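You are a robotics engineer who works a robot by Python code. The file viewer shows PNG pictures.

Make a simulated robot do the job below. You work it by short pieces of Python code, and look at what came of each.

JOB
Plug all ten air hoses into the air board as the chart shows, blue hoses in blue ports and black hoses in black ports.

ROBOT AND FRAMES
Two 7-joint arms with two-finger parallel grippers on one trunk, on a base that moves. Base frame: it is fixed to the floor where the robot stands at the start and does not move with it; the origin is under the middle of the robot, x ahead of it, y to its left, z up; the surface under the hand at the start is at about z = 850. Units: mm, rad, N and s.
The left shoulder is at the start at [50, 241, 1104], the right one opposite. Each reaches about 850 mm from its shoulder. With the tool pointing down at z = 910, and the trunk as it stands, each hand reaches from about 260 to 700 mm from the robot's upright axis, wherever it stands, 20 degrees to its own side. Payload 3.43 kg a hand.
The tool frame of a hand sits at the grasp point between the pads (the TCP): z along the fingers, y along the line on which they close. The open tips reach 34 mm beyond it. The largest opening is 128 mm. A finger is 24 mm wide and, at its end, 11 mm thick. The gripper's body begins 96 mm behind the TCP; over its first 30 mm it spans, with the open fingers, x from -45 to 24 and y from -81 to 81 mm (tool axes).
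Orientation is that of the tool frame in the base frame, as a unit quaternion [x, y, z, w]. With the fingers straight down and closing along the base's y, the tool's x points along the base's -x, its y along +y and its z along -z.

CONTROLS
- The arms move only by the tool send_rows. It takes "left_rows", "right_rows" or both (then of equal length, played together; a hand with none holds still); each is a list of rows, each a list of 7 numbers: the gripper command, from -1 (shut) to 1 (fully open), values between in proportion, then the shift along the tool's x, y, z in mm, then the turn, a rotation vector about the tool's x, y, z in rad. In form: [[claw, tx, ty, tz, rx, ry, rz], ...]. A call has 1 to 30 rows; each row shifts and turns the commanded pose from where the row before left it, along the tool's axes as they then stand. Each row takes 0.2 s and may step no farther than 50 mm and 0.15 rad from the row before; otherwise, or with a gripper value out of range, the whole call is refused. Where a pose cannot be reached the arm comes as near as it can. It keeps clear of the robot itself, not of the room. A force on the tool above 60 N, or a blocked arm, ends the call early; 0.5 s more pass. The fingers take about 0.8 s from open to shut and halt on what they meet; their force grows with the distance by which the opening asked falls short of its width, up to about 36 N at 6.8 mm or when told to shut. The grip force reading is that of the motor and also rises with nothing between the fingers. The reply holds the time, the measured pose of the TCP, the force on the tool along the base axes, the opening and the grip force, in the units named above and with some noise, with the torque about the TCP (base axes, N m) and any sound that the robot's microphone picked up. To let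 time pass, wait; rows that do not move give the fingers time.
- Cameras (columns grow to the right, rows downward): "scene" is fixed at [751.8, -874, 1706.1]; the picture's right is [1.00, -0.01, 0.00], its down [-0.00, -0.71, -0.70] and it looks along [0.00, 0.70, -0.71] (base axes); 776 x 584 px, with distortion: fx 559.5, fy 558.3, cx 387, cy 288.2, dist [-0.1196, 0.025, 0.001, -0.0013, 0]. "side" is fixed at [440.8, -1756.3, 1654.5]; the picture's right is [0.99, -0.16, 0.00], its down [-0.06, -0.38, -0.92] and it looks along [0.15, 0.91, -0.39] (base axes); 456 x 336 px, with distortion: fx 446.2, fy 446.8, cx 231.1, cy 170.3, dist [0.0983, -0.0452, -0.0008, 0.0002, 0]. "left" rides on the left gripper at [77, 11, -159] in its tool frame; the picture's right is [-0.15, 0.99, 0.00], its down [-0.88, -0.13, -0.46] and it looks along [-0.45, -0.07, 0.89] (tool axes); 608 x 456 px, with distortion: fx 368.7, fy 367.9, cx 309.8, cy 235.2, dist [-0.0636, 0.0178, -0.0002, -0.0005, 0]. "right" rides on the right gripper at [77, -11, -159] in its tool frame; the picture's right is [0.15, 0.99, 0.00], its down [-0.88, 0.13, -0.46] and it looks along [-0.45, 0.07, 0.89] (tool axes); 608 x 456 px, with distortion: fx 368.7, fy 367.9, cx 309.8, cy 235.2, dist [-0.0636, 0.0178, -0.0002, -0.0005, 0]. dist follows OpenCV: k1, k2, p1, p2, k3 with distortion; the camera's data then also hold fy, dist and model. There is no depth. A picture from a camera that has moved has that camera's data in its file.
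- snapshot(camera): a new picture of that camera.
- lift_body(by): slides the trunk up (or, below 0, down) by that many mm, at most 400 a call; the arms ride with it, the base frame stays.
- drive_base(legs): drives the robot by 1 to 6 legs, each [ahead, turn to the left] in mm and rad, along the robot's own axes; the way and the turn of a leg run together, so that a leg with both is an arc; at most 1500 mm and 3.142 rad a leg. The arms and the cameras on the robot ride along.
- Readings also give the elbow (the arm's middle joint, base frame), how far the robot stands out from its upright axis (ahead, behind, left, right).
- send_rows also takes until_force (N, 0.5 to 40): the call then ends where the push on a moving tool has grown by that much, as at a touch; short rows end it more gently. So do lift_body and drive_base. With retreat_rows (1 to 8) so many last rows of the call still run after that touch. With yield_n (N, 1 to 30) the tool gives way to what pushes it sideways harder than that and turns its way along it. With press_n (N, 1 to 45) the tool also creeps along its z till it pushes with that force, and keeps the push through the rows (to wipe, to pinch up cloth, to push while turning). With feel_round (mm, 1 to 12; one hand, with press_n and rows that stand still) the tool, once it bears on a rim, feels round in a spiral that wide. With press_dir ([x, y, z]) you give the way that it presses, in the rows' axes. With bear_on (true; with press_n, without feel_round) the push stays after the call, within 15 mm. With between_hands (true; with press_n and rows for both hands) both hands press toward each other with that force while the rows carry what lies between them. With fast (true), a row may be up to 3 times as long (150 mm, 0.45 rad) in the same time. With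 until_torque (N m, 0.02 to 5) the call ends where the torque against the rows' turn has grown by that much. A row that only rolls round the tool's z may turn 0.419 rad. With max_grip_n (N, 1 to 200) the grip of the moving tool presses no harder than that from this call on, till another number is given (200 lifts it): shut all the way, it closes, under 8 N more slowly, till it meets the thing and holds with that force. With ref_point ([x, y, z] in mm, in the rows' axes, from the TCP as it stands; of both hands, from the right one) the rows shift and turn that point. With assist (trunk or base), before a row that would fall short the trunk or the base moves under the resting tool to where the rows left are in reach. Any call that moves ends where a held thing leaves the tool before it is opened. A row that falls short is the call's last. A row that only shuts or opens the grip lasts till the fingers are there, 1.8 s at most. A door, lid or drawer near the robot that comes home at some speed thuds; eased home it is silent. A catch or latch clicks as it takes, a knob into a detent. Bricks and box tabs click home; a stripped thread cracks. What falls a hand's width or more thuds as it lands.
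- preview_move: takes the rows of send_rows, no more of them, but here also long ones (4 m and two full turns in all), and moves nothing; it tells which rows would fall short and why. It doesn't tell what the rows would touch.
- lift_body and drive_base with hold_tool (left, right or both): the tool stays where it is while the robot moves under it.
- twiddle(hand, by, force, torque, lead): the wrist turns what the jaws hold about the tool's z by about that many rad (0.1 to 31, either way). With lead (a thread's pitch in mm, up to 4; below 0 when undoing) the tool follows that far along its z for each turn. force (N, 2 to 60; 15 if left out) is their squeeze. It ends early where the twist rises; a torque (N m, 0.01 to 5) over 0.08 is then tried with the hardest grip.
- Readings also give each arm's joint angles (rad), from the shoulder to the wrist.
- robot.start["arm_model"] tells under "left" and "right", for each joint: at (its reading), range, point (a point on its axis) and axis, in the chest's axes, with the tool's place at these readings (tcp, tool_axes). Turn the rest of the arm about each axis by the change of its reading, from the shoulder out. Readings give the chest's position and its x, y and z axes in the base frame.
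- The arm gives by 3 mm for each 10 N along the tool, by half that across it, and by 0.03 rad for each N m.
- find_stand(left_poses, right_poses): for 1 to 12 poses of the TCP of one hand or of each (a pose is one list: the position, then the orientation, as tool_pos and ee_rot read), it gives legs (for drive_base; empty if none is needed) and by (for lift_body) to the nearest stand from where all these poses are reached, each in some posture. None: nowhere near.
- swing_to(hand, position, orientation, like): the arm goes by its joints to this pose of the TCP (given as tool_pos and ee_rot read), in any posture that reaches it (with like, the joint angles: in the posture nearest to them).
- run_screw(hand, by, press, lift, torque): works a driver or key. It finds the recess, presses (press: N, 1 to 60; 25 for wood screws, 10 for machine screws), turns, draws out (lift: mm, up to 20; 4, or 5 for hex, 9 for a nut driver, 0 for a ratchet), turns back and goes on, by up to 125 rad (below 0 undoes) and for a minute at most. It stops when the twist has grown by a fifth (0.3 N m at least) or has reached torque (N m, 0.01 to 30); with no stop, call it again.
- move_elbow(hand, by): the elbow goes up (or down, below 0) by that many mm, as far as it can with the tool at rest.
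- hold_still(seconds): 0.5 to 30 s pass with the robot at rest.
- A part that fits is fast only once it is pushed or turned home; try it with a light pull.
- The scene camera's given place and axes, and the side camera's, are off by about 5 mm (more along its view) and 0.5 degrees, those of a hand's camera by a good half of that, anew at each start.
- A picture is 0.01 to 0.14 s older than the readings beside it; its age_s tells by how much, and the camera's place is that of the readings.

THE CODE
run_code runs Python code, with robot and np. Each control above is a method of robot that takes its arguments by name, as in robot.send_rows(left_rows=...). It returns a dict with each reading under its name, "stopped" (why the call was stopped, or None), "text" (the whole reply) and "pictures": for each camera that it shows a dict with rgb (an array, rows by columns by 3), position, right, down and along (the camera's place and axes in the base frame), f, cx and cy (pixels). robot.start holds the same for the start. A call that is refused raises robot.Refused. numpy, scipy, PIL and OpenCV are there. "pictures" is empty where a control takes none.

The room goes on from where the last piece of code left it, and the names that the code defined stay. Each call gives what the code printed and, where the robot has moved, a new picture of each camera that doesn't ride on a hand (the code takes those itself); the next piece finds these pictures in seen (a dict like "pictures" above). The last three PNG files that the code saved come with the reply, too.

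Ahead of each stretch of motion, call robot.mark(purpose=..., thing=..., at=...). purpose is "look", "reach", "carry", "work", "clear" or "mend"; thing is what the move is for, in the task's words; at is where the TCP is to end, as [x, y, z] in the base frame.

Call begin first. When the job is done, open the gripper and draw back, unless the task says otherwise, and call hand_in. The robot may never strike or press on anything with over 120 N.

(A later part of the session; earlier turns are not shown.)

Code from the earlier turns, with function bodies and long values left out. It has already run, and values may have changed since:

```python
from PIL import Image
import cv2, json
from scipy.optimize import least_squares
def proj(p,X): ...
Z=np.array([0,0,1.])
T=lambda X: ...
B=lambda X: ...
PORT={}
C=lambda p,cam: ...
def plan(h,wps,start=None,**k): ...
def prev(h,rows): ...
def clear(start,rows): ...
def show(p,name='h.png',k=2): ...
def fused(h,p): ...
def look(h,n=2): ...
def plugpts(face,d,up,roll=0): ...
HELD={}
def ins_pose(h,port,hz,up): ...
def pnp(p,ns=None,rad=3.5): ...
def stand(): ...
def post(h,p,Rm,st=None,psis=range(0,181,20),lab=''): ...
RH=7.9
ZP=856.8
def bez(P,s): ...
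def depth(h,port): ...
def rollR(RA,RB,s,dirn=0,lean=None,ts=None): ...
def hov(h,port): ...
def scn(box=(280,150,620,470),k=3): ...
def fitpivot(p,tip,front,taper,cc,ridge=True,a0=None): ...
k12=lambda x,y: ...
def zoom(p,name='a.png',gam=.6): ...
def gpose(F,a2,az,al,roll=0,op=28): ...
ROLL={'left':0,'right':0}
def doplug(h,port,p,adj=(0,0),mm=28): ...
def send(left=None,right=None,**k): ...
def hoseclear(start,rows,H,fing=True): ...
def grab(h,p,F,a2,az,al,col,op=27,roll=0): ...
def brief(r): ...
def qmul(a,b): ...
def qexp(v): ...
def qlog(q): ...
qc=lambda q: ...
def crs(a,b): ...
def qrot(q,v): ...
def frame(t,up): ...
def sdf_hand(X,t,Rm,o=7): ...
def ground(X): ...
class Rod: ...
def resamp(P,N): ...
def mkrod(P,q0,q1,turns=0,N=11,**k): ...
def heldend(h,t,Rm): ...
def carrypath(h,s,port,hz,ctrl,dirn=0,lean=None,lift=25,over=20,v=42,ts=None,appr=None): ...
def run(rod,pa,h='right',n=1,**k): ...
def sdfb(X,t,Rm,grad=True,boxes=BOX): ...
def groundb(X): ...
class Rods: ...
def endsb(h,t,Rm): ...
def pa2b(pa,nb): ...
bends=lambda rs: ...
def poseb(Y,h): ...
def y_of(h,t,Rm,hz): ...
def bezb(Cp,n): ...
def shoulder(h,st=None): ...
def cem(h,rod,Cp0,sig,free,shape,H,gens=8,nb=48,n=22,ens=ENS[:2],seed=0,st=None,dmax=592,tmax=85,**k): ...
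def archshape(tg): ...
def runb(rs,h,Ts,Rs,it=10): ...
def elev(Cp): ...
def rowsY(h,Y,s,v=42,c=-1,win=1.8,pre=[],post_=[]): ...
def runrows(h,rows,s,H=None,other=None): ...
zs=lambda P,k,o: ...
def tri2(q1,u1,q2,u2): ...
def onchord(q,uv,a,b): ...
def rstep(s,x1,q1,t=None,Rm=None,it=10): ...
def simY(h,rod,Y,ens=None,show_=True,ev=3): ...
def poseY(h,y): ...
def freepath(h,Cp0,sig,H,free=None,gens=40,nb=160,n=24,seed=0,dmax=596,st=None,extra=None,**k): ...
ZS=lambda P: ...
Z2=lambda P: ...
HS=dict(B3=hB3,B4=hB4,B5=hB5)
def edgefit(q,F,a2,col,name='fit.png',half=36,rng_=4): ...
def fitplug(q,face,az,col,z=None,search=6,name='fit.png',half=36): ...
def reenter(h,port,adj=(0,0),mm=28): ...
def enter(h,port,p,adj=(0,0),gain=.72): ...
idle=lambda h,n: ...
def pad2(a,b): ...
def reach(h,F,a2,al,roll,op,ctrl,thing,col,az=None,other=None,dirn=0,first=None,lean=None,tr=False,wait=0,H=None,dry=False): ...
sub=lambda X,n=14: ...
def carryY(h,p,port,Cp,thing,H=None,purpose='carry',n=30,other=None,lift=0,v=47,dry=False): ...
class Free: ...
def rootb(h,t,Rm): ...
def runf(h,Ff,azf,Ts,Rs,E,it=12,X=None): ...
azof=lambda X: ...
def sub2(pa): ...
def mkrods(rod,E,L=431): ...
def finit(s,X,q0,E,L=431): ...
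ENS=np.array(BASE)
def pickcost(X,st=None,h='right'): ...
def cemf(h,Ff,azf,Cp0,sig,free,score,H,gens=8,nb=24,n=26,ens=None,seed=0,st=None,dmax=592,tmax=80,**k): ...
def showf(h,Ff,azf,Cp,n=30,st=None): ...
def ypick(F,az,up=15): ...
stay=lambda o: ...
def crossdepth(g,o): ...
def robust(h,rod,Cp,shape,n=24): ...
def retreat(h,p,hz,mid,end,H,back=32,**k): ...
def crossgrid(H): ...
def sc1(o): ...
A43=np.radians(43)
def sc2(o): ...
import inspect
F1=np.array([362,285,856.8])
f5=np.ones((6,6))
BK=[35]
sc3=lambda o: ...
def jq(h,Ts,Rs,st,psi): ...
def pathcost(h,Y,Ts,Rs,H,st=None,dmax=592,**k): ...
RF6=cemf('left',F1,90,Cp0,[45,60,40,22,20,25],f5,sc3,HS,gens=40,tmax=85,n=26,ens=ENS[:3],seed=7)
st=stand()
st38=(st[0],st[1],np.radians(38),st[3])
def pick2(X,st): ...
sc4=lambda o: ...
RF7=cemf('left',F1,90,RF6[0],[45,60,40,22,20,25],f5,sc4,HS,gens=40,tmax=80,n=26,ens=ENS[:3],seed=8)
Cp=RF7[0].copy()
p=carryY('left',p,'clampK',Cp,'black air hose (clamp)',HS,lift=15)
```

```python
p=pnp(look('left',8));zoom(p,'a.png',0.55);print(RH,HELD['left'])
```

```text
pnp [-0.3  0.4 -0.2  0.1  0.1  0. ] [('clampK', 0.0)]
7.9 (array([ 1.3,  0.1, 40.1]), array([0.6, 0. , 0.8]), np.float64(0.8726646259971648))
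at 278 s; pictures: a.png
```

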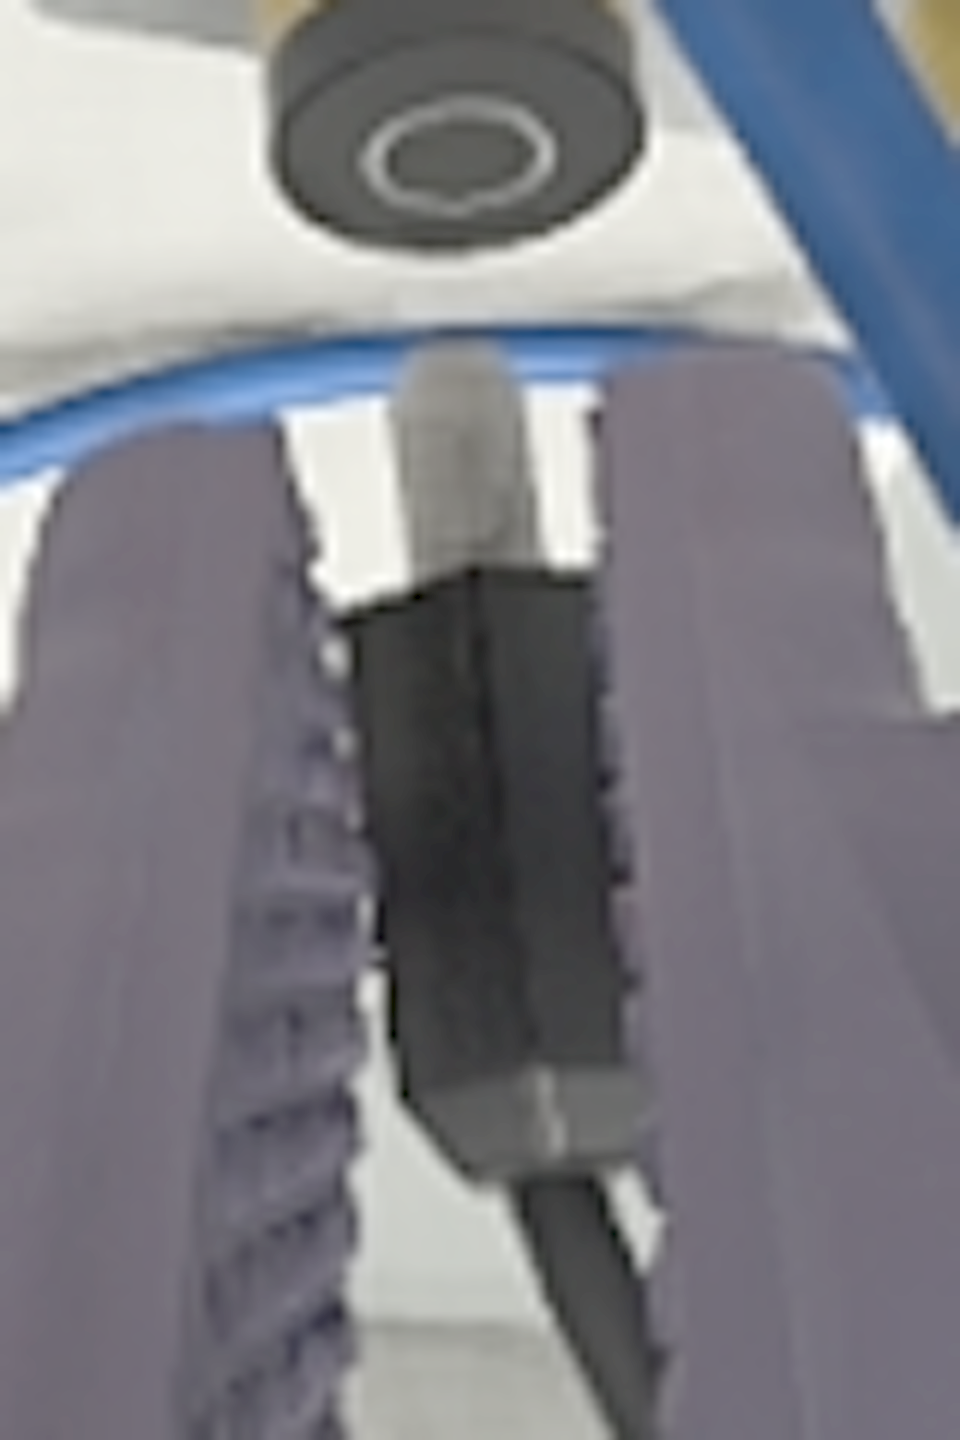

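```python
F0,pt0,_=HELD['left'];cc=F0-14.3*pt0;print(cc)
Ff,ptf,alf=fitpivot(p,k12(455,340),k12(476,568),k12(542,1072),cc,True,35)
q=C(p,'left');t,Rm=p['tool'];w=lambda X:proj(q,B(t+np.atleast_2d(X)@Rm.T))
def drawpl(F,pt,roll,name='a.png'):
    im=cv2.resize(p['rgb'][150:270,270:350],None,fx=12,fy=12,interpolation=cv2.INTER_CUBIC);im=(255*(im/255.)**.55).astype(np.uint8).copy()
    nt=np.array([pt[2],0,-pt[0]]);b,pn=plugpts(F,pt,nt,roll);U=lambda X:np.round((w(X)-[270,150]+.5)*12-.5).astype(int);ub=U(b)
    for k in range(3):cv2.polylines(im,[ub[6*k:6*k+6]],True,(255,255,0),1)
    for i in range(6):cv2.polylines(im,[ub[i::6]],False,(255,255,0),1)
    cv2.polylines(im,[cv2.convexHull(U(pn))],True,(255,0,0),1);Image.fromarray(im).save(name)
drawpl(Ff,ptf,np.pi/6)
```

```text
[-7.9  0.1 29.2]
F [ 0.   0.5 36.1] alpha 39.7 pivot to face 10.5 res [-0.5 -0.   1.2 -1.1  0.3]
at 278 s; pictures: a.png
```

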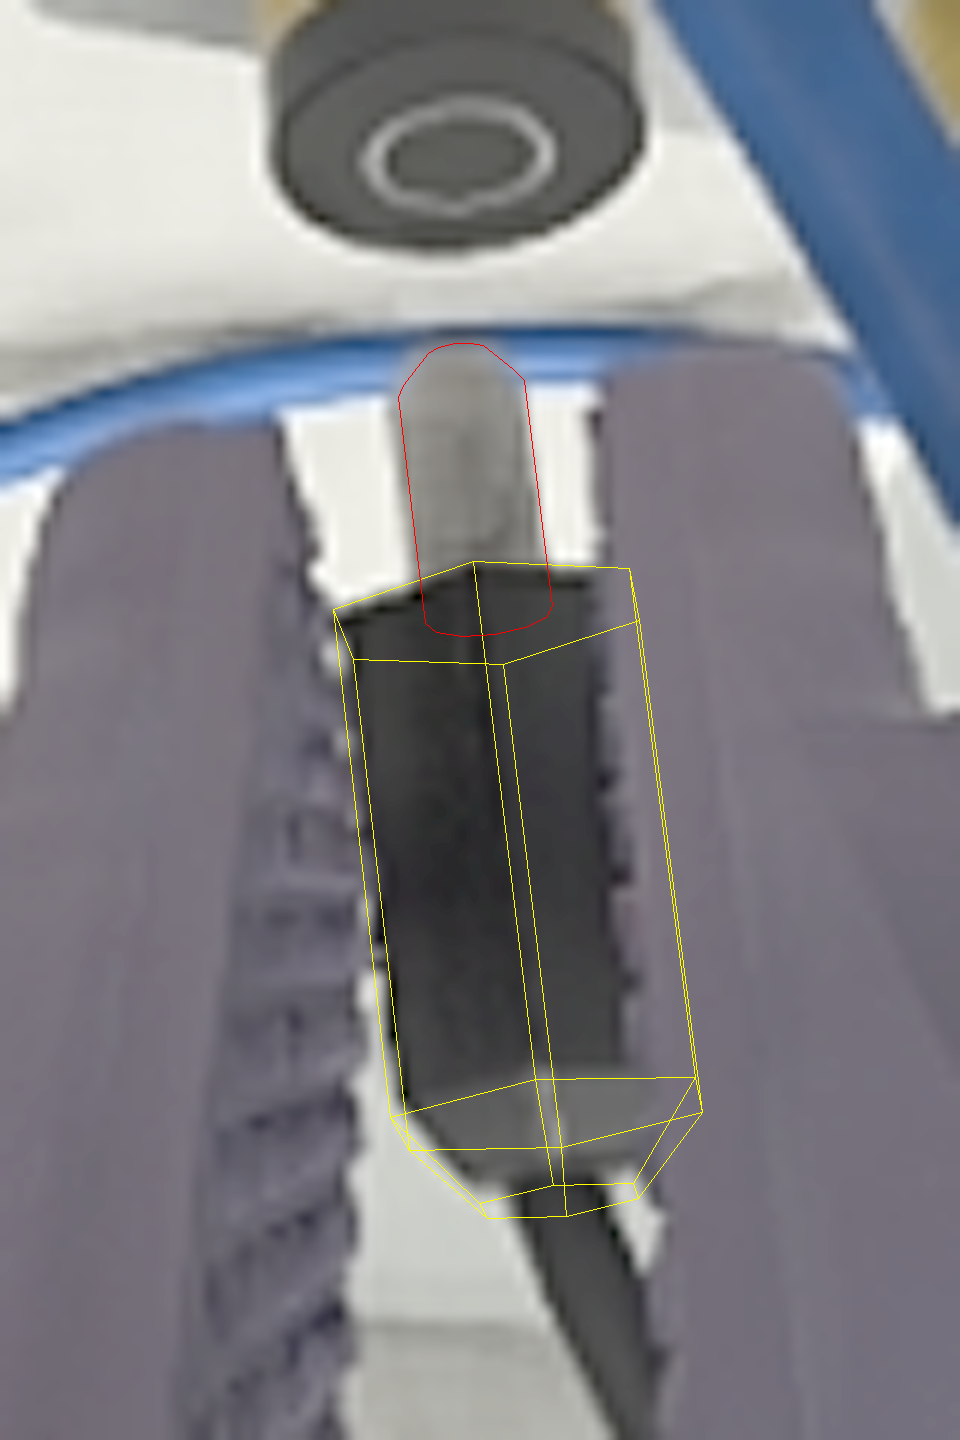

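```python
pr=look('right',10);qr=C(pr,'right');show(pr,'h.png')
uv=proj(qr,B(PORT['clampK']+Z*25));print(uv,T(qr['position']),T(qr['along']))
x,y=np.round(uv).astype(int).ravel()
im=cv2.resize(pr['rgb'][max(y-45,0):y+45,max(x-45,0):x+45],None,fx=11,fy=11,interpolation=cv2.INTER_CUBIC);Image.fromarray((255*(im/255.)**.65).astype(np.uint8)).save('a.png')
```

```text
[202.8 207.2] [ 823.4 -451.7 1389.6] [-0.5  0.2 -0.8]
at 278 s; pictures: h.png, a.png
```

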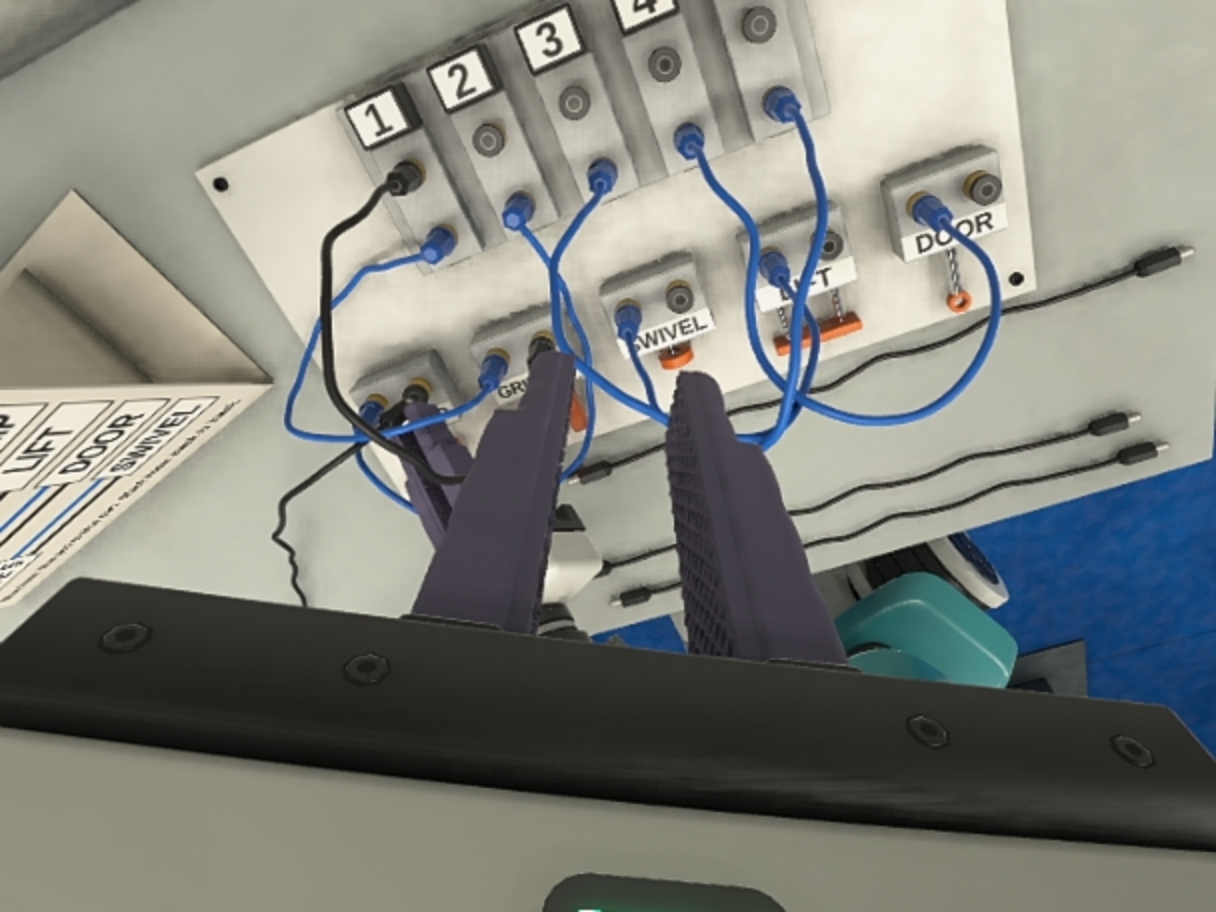

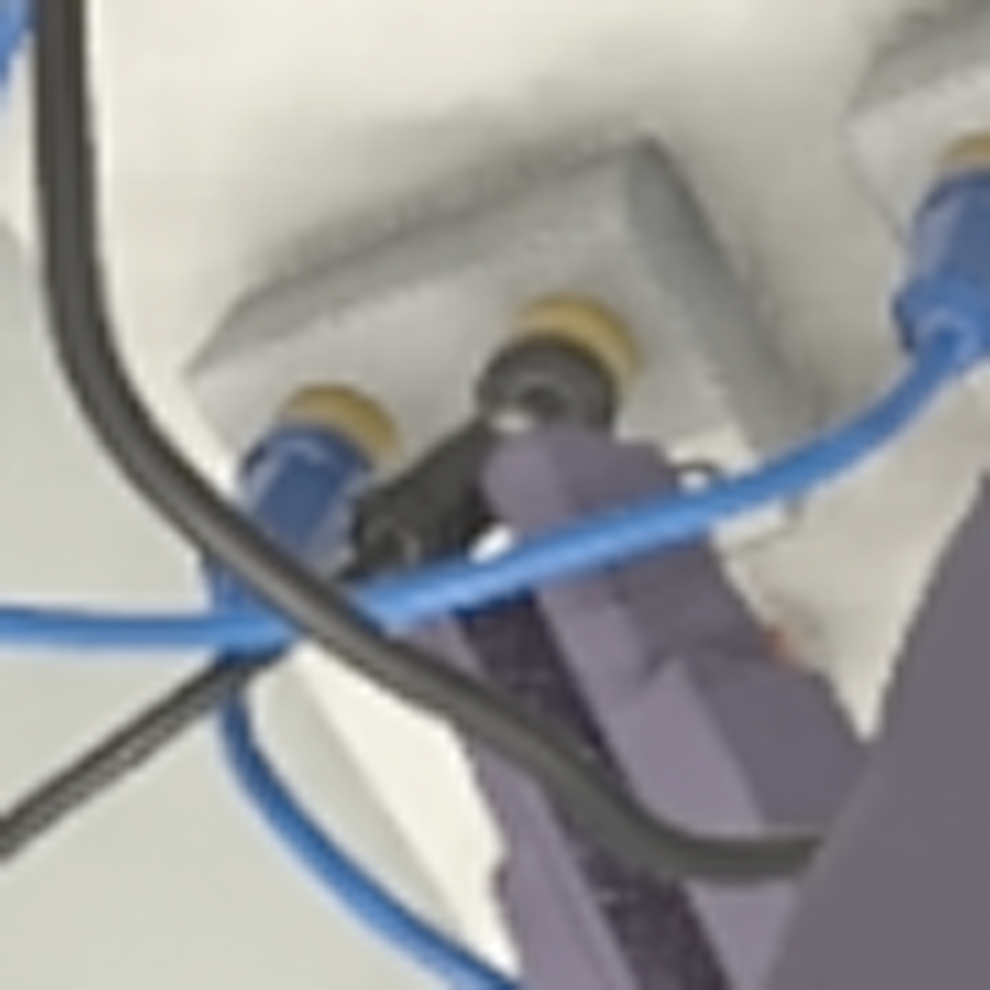

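```python
pr=pnp(pr,['v2K','v3K','v4K','v5K','swivelK','doorK']);qr=C(pr,'right');o_=np.array([x-45,y-45])
Ur=lambda X:(proj(qr,B(X))-o_+.5)*11-.5
def drawr(F,pt,off=(0,0),name='a.png'):
    im=cv2.resize(pr['rgb'][y-45:y+45,x-45:x+45],None,fx=11,fy=11,interpolation=cv2.INTER_CUBIC);im=(255*(im/255.)**.55).astype(np.uint8).copy()
    nt=np.array([pt[2],0,-pt[0]]);b,pn=plugpts(F,pt,nt,np.pi/6);U=lambda X:np.round(Ur(X)+off).astype(np.int32)
    cv2.polylines(im,[cv2.convexHull(U(t+b@Rm.T))],True,(255,255,0),1);cv2.polylines(im,[U(t+b[12:]@Rm.T)],True,(255,255,0),1);cv2.polylines(im,[cv2.convexHull(U(t+pn@Rm.T))],True,(255,0,0),1)
    a=np.arange(24)*np.pi/12;c=np.c_[np.cos(a),np.sin(a),0*a]
    for r_ in (3.7,9):cv2.polylines(im,[U(PORT['clampK']+r_*c)],True,(0,255,0),1)
    for n in ('clampB','gripB'):
        b2,_=plugpts(PORT[n],-Z,np.array([1.,0,0]));cv2.polylines(im,[cv2.convexHull(U(b2))],True,(0,255,0),1);cv2.polylines(im,[U(b2[12:])],True,(0,255,0),1)
    for s_ in (-1,1):cv2.polylines(im,[U(t+np.array([[-12,s_*6.3,34],[12,s_*6.3,34],[12,s_*17,34],[-12,s_*17,34]])@Rm.T)],True,(255,0,255),1)
    Image.fromarray(im).save(name)
drawr(Ff,ptf)
```

```text
pnp [-0.6  0.1 -0.1  0.2  0.5  0.4] [('v2K', 0.0), ('v3K', 0.2), ('v4K', 0.0), ('v5K', 0.1), ('swivelK', 0.1), ('doorK', 0.2)]
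at 278 s; pictures: a.png
```

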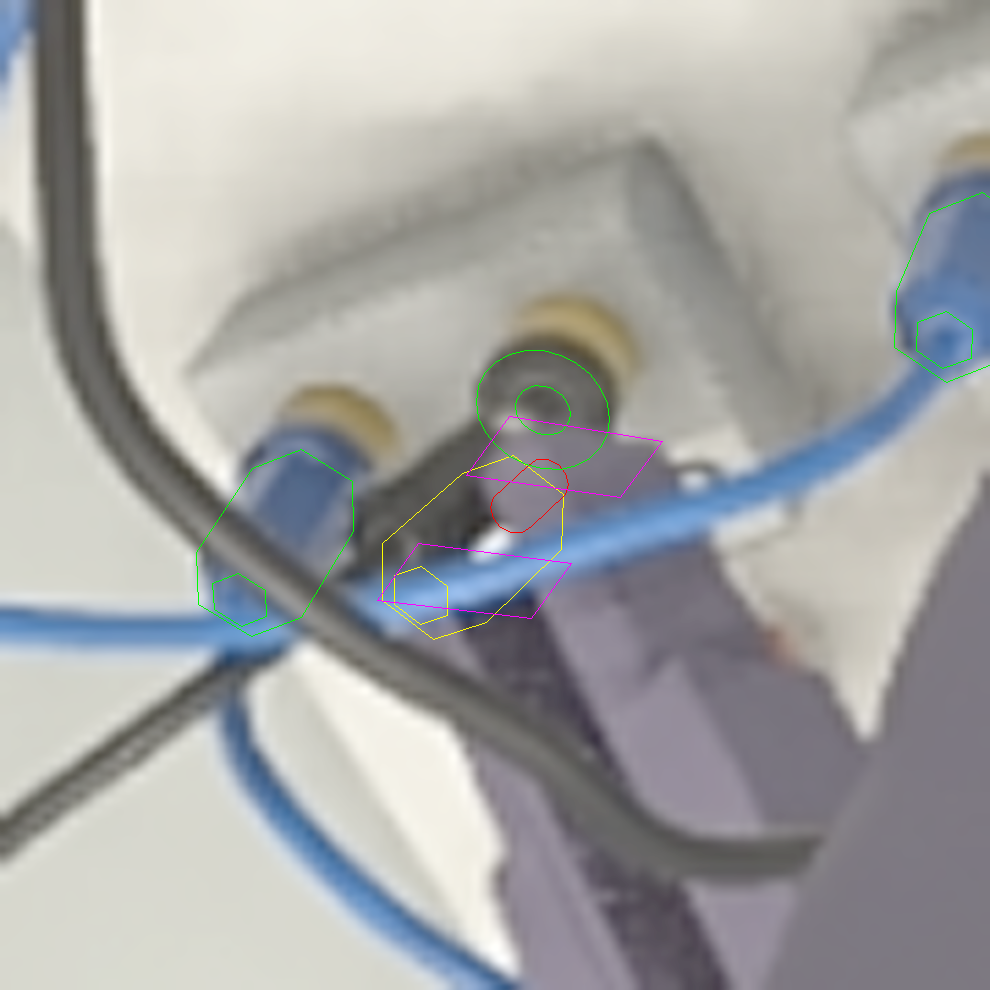

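```python
offR=np.array([-2,-8.]);tipL,frL,taL=k12(455,340),k12(476,568),k12(542,1072)
def model(x):
    F=np.array([x[0],x[3],x[1]]);a=np.radians(x[2]);return F,np.array([np.cos(a),0,np.sin(a)]),np.array([np.sin(a),0,-np.cos(a)])
eR=np.array([[360,517],[470,428.]]);nR=np.array([eR[1,1]-eR[0,1],eR[0,0]-eR[1,0]]);nR/=np.linalg.norm(nR)
def f2(x,wr=1):
    F,pt,nt=model(x);b,pn_=plugpts(F,pt,nt,np.pi/6);pn=w(pn_);ax=w(F+13*pt)-w(F);ax/=np.linalg.norm(ax);sd=np.array([-ax[1],ax[0]]);rr=RH*.97
    ub=Ur(t+b@Rm.T)+offR
    return np.r_[((pn@ax).max()-tipL@ax+.2)/.4,(w(F+12*pt)-tipL)@sd/.5,(w(F+rr*nt)-frL)@ax/.4,(w(F-24*pt+rr*nt)-taL)@ax/.6,
       wr*((ub[:6]@nR).max()-eR[1]@nR)/7,wr*((ub[6:12]@nR).max()-eR[0]@nR)/7,wr*(Ur(t+Rm@(F-28*pt))+offR-[385,550])/14]
for wr in (0,1):
    s_=least_squares(f2,[-2,42,38,0],args=(wr,));F,pt,nt=model(s_.x);print(wr,s_.x,'res',s_.fun,'axis inside corner %.1f'%((F-[-12,0,34])@nt),'corner to face %.1f'%((F-[-12,0,34])@pt),'tip-port',t+Rm@(F+13*pt)-PORT['clampK'],'axis',Rm@pt*100)
Ff,ptf=F,pt;drawr(F,pt,offR,'a.png');drawpl(F,pt,np.pi/6,'h.png')
```

```text
0 [-2.5 43.4 35.9  0.2] res [ 0. -0. -0. -0.  0.  0. -0. -0.] axis inside corner -2.1 corner to face 13.2 tip-port [ 1.3 -0.6 10.6] axis [-20.6 -12.1 -97.1]
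1 [-1.1 39.2 38.   0.4] res [-0.1  0.   0.6 -0.7  0.2  0.6  0.9  0.9] axis inside corner 2.6 corner to face 11.8 tip-port [-1.6 -2.1 12.7] axis [-17.5 -10.3 -97.9]
at 278 s; pictures: a.png, h.png
```

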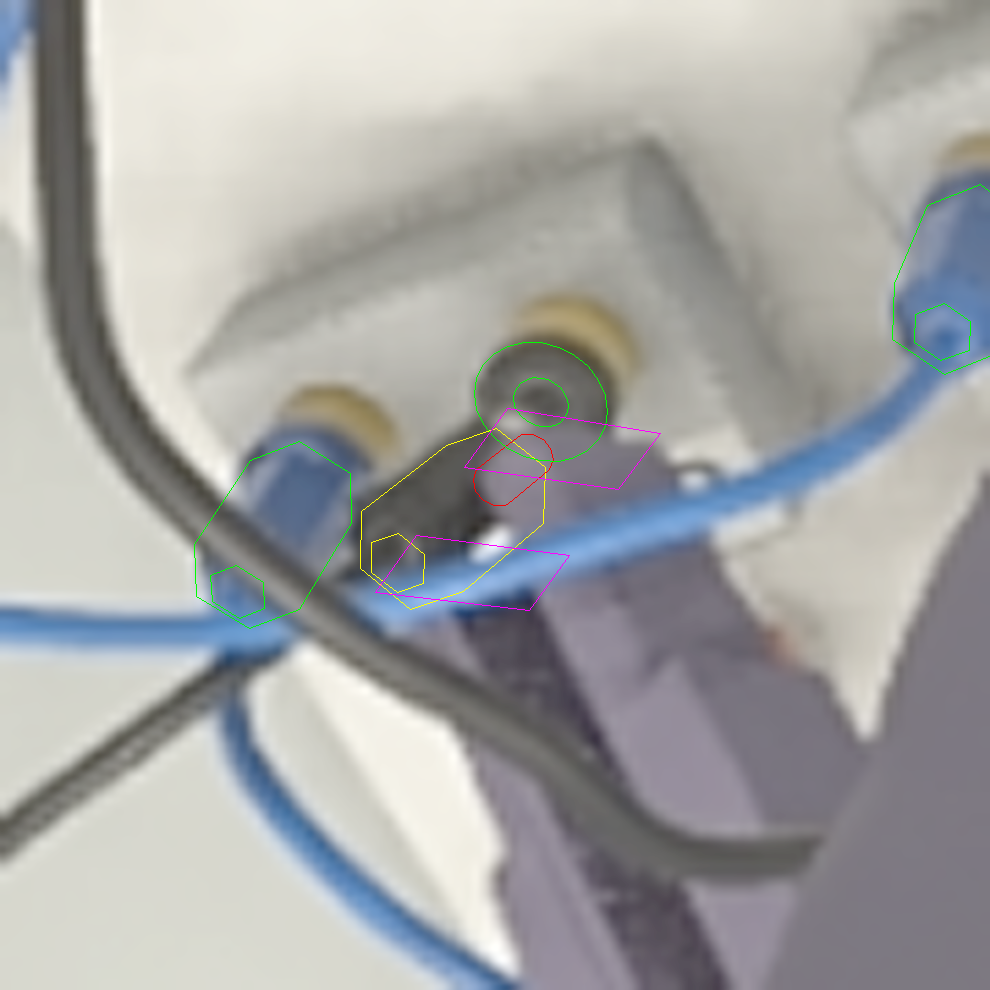

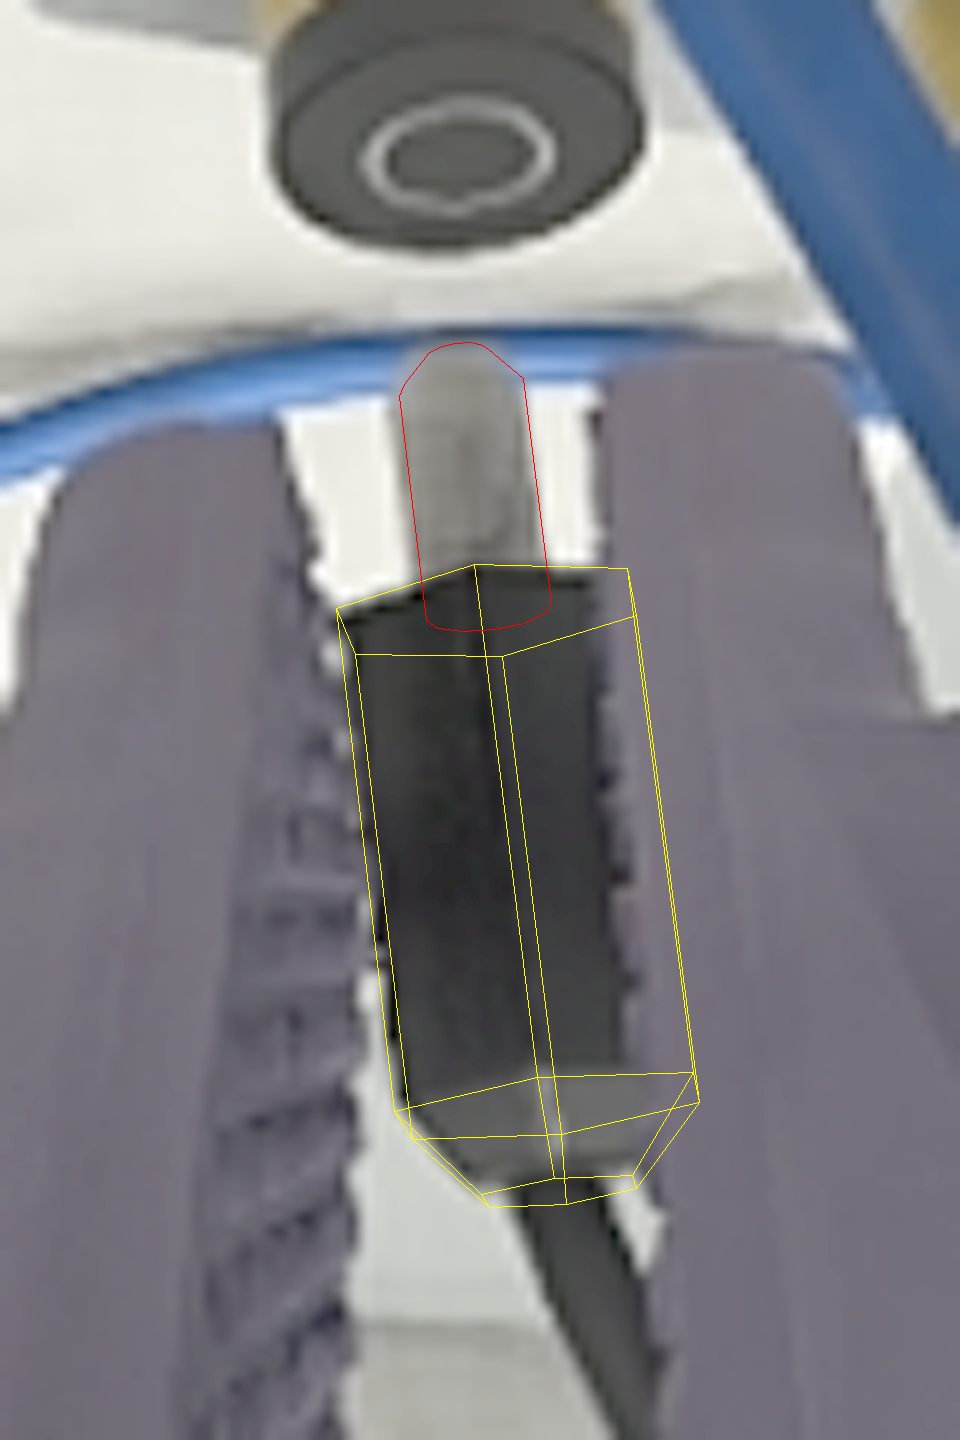

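```python
Ff,ptf,_=model([-1.7,41.0,37.2,0.3]);HELD['left']=(Ff,ptf,np.radians(37.2));ROLL['left']=np.pi/6
s=p['tool'];hp,hR=ins_pose('left','clampK',210,7)
tip0=s[0]+s[1]@(Ff+13*ptf);wps=[]
for k in (.5,1):
    R_=rollR(s[1],hR,k);wps.append((tip0+(PORT['clampK']+Z*7-tip0)*k-R_@(Ff+13*ptf),R_,-1,10))
rows=plan('left',wps,start=s,win=1.5,wmax=.09);clear(s,rows);hoseclear(s,rows,HS)
if 'every row is in reach' in prev('left',rows)['text']:
    robot.mark(purpose='mend',thing='tilted plug, upright over the clamp black port',at=B(hp).tolist())
    r=send(left=rows);p=hov('left','clampK')
    t,Rm=p['tool'];pr=pnp(look('right',10),['v2K','v3K','v4K','v5K','swivelK','doorK']);qr=C(pr,'right');drawr(Ff,ptf,offR,'a.png')
```

```text
max u 663 min z 915.5 chart 84
hose clearance {'B3': (14, 'f2', 1), 'B4': (148, 'body', 2), 'B5': (101, 'body', 1), 'K5': (36, 'body', 1), 'B2': (1, 'f1', 4), 'B1': (67, 'body', 1)}
4 rows: every row is in reach
t 279.7 []
   left [ 624.8 -231.9  946.4] F [0.2 0.  0. ] open 12.5 q [1.92, -0.14, -2.16, 1.75, -2.25, 1.28, -0.96] elb [ 352.5 -111.2 1269.9]
pnp [ 0.1 -0.5 -0.2 -0.1  0.  -0. ] [('clampK', 0.0)]
port seen-model [-0.  0.  0.] score 21 tip-port(model) [ 0.3 -1.2  7. ] axis [  -0.5    0.2 -100. ]
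pnp [-0.6  0.1 -0.1  0.3  0.5  0.4] [('v2K', 0.0), ('v3K', 0.2), ('v4K', 0.1), ('v5K', 0.1), ('swivelK', 0.1), ('doorK', 0.2)]
at 280 s; pictures: scene, side, h.png, a.png
```

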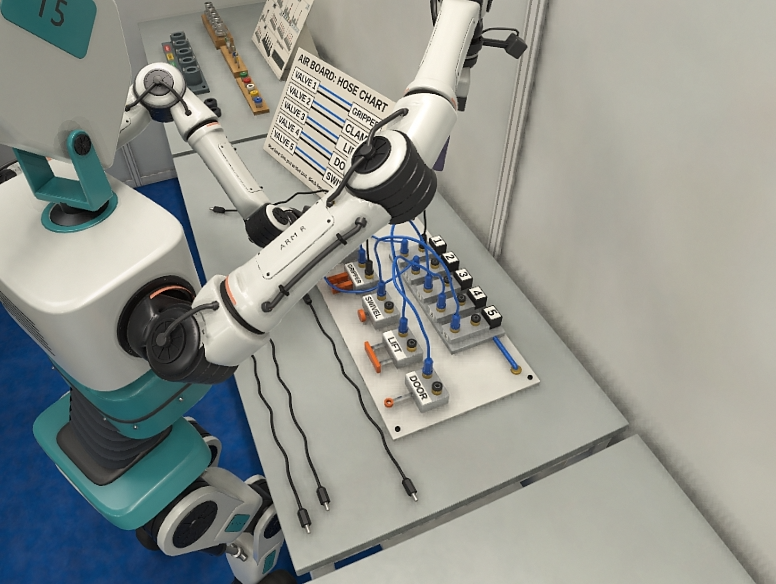

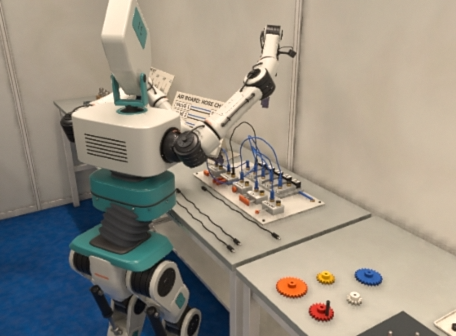

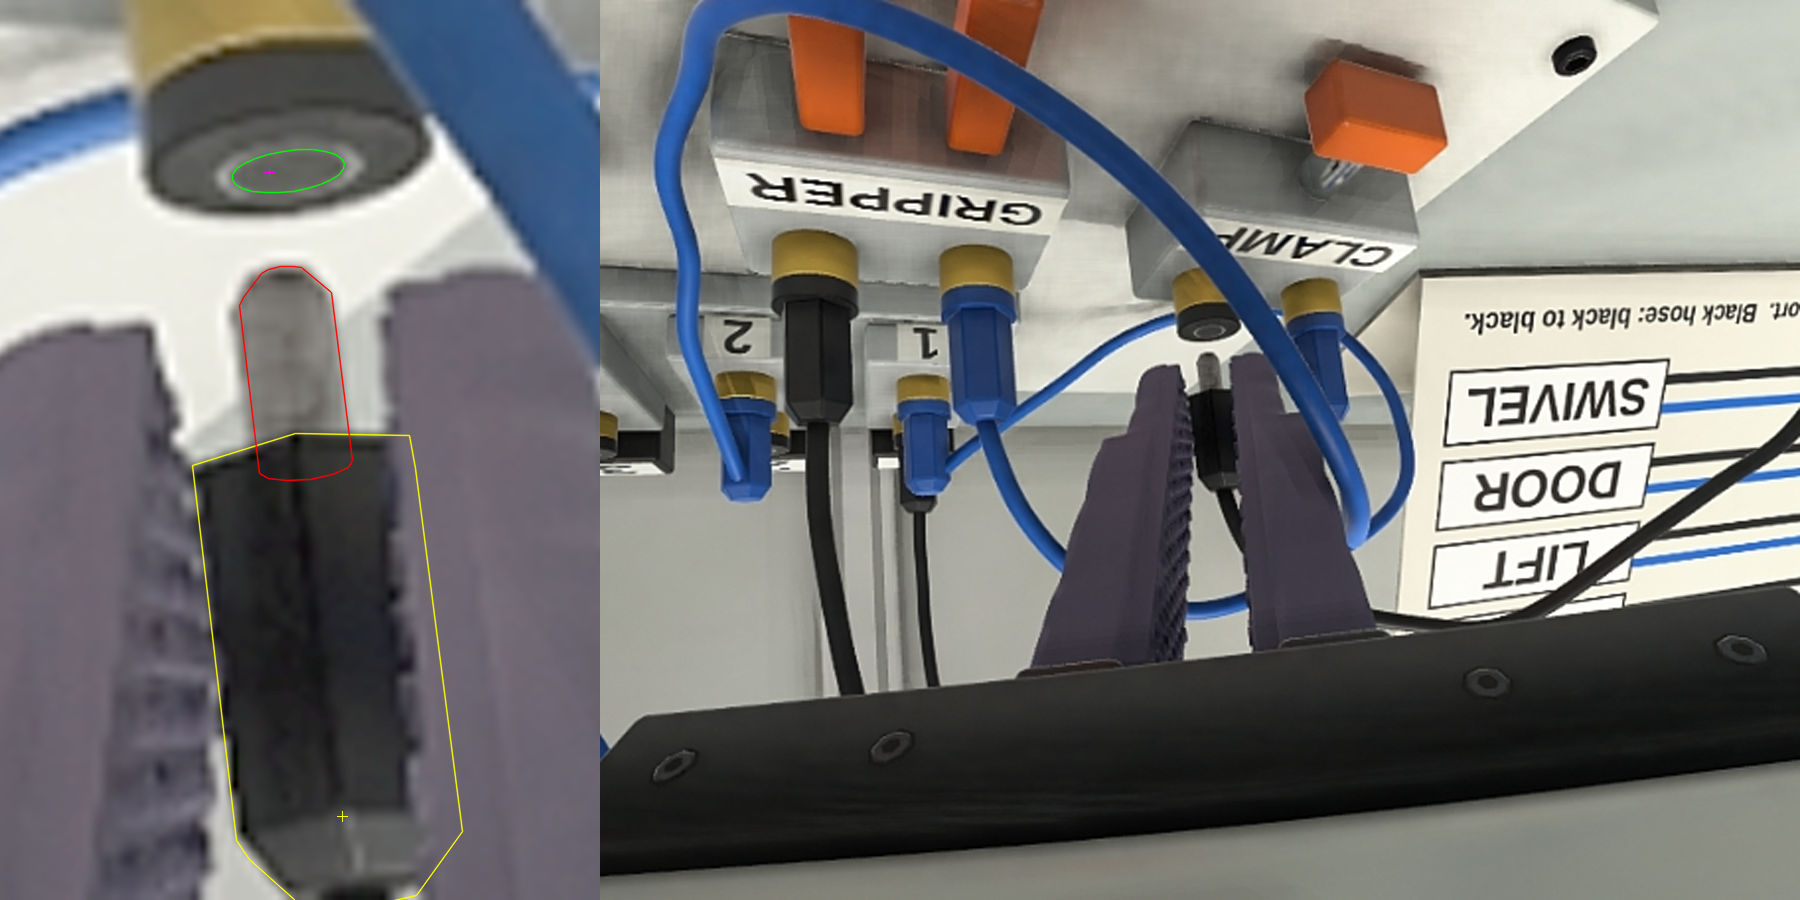

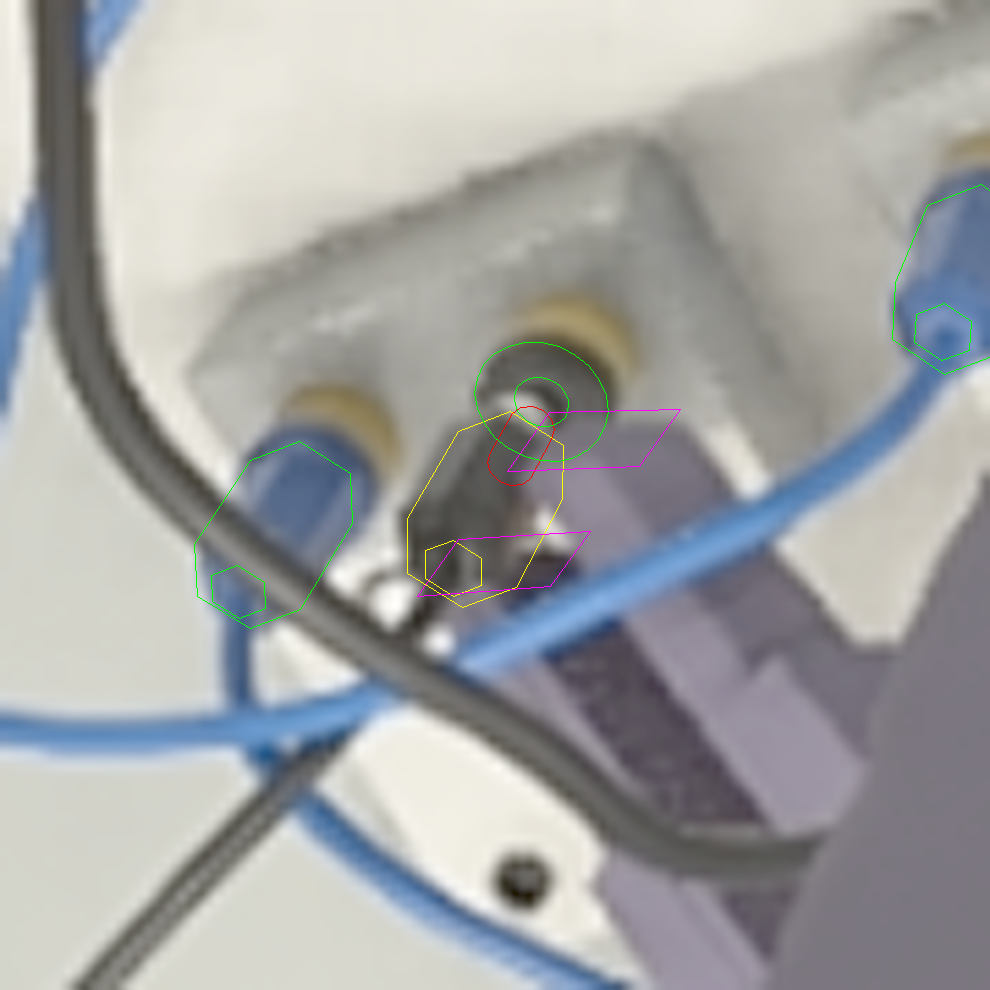

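```python
ok=doplug('left','clampK',p,adj=(-.5,0),mm=27);print(ok)
p=look('left');show(p)
```

```text
t 281.6 ["stopped in row 6 (left hand): the force on the tool changed by as much as was asked; the commanded pose now lies on the row's line, as far along as the tool got"]
   left [ 625.8 -230.4  938.6] F [-1.4 -0.9  2.2] open 12.5 q [1.9, -0.14, -2.18, 1.75, -2.28, 1.28, -0.94] elb [ 357.2 -108.5 1265.5]
tip-port [1.4 1.2 0.4]
pnp: no ports
face-port [ 1.4  0.8 13.3]
NO SNAP
False
at 282 s; pictures: scene, side, fit.png, h.png
```

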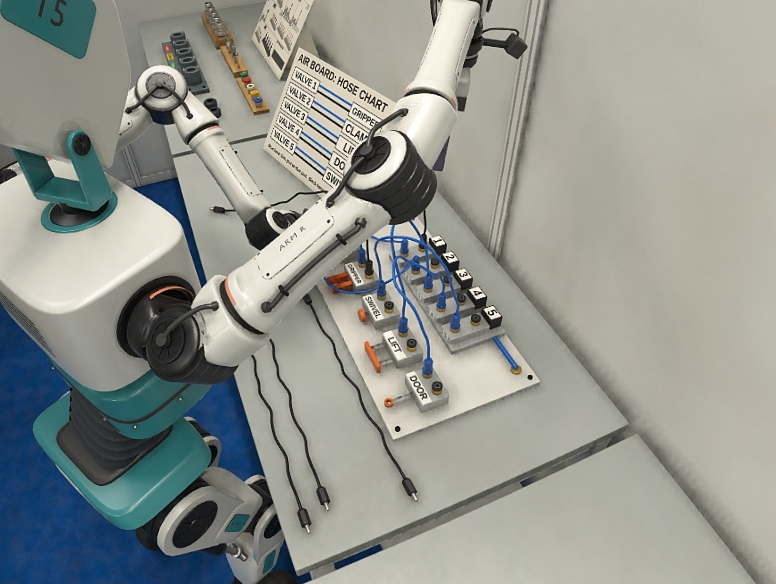

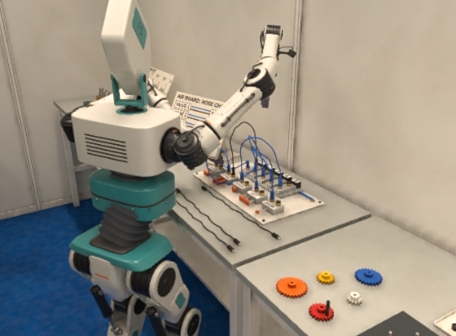

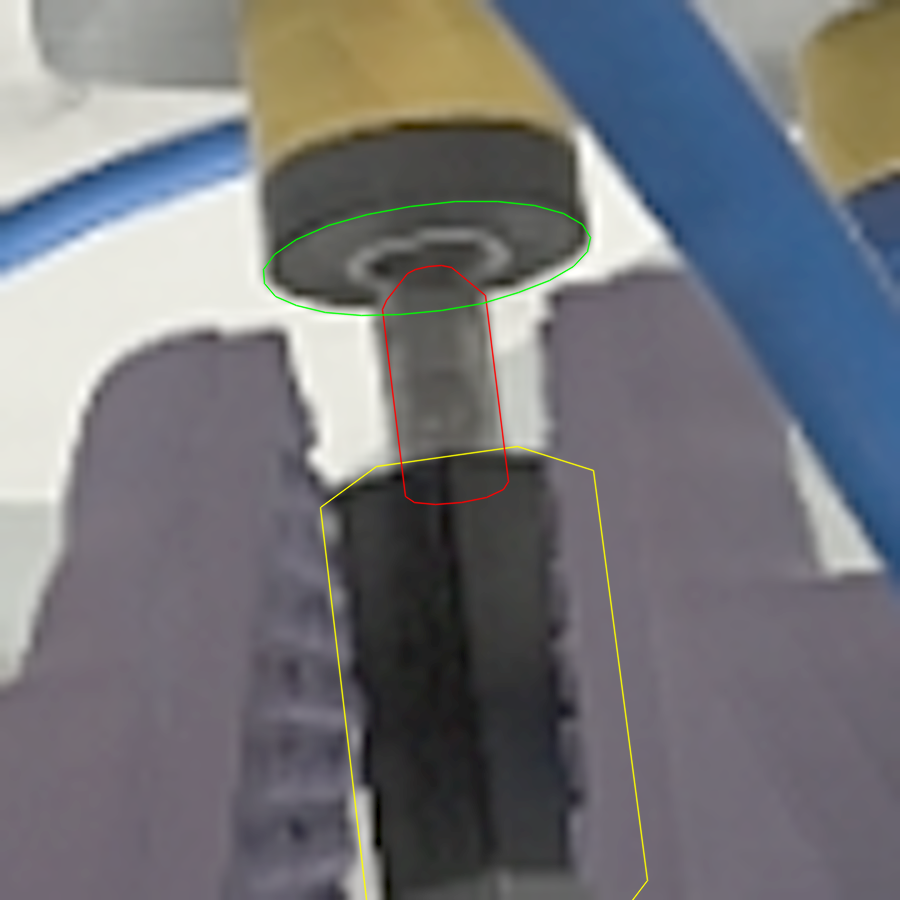

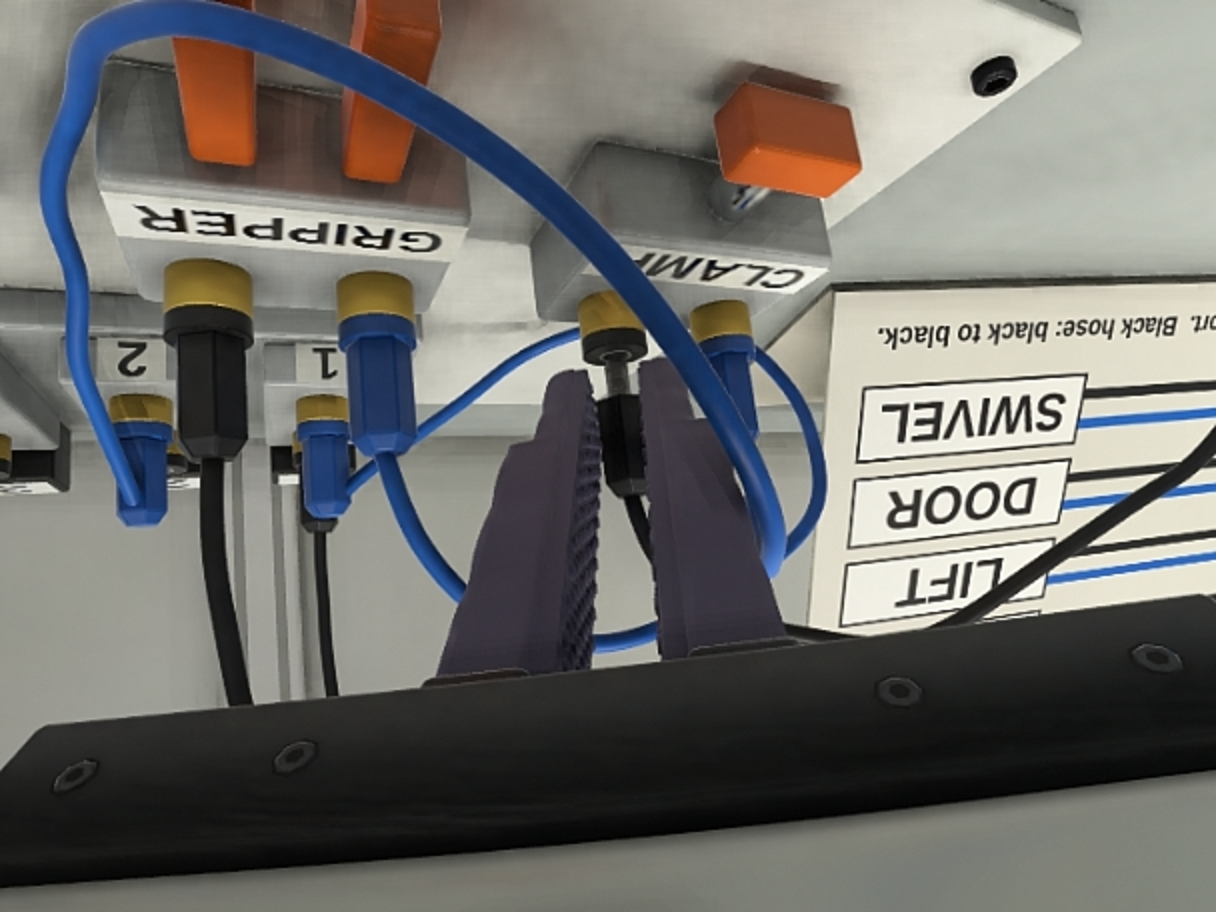

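```python
t,Rm=p['tool'];pr=pnp(look('right',12),['v2K','v3K','v4K','v5K','swivelK','doorK']);qr=C(pr,'right');drawr(Ff,ptf,offR,'a.png');print(t+Rm@(Ff+13*ptf)-PORT['clampK'])
im=cv2.resize(pr['rgb'][y-25:y+20,x-20:x+25],None,fx=22,fy=22,interpolation=cv2.INTER_CUBIC);Image.fromarray((255*(im/255.)**.5).astype(np.uint8)).save('h.png')
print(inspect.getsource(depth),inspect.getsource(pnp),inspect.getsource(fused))
```

```text
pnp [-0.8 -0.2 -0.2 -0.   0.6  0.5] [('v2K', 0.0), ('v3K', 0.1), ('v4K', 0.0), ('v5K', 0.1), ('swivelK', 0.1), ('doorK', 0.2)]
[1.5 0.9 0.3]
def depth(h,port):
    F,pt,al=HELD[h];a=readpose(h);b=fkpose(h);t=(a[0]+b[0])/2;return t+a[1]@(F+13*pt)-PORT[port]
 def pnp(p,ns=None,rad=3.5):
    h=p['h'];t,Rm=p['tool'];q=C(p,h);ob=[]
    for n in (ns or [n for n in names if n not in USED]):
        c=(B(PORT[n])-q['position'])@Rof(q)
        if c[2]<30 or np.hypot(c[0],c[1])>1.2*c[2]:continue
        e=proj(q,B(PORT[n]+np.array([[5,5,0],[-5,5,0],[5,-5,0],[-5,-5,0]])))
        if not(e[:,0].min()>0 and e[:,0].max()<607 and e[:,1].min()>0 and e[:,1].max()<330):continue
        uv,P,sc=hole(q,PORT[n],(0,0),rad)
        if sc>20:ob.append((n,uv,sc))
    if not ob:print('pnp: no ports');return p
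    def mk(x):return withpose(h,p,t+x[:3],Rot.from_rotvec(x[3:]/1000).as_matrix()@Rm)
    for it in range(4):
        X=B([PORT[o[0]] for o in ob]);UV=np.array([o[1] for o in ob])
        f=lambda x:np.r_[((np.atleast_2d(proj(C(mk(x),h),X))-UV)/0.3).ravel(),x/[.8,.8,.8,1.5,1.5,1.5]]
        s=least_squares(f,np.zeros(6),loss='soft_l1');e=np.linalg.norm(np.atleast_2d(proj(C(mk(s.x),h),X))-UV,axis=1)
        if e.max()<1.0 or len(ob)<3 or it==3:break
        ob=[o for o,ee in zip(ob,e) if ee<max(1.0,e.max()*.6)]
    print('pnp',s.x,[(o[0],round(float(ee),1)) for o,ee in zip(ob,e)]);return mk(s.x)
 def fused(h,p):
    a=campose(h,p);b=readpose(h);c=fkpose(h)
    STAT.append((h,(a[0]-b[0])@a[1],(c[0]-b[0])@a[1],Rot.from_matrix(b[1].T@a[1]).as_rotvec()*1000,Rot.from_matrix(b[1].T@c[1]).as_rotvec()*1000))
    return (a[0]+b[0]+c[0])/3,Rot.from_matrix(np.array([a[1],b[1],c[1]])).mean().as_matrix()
at 282 s; pictures: a.png, h.png
```

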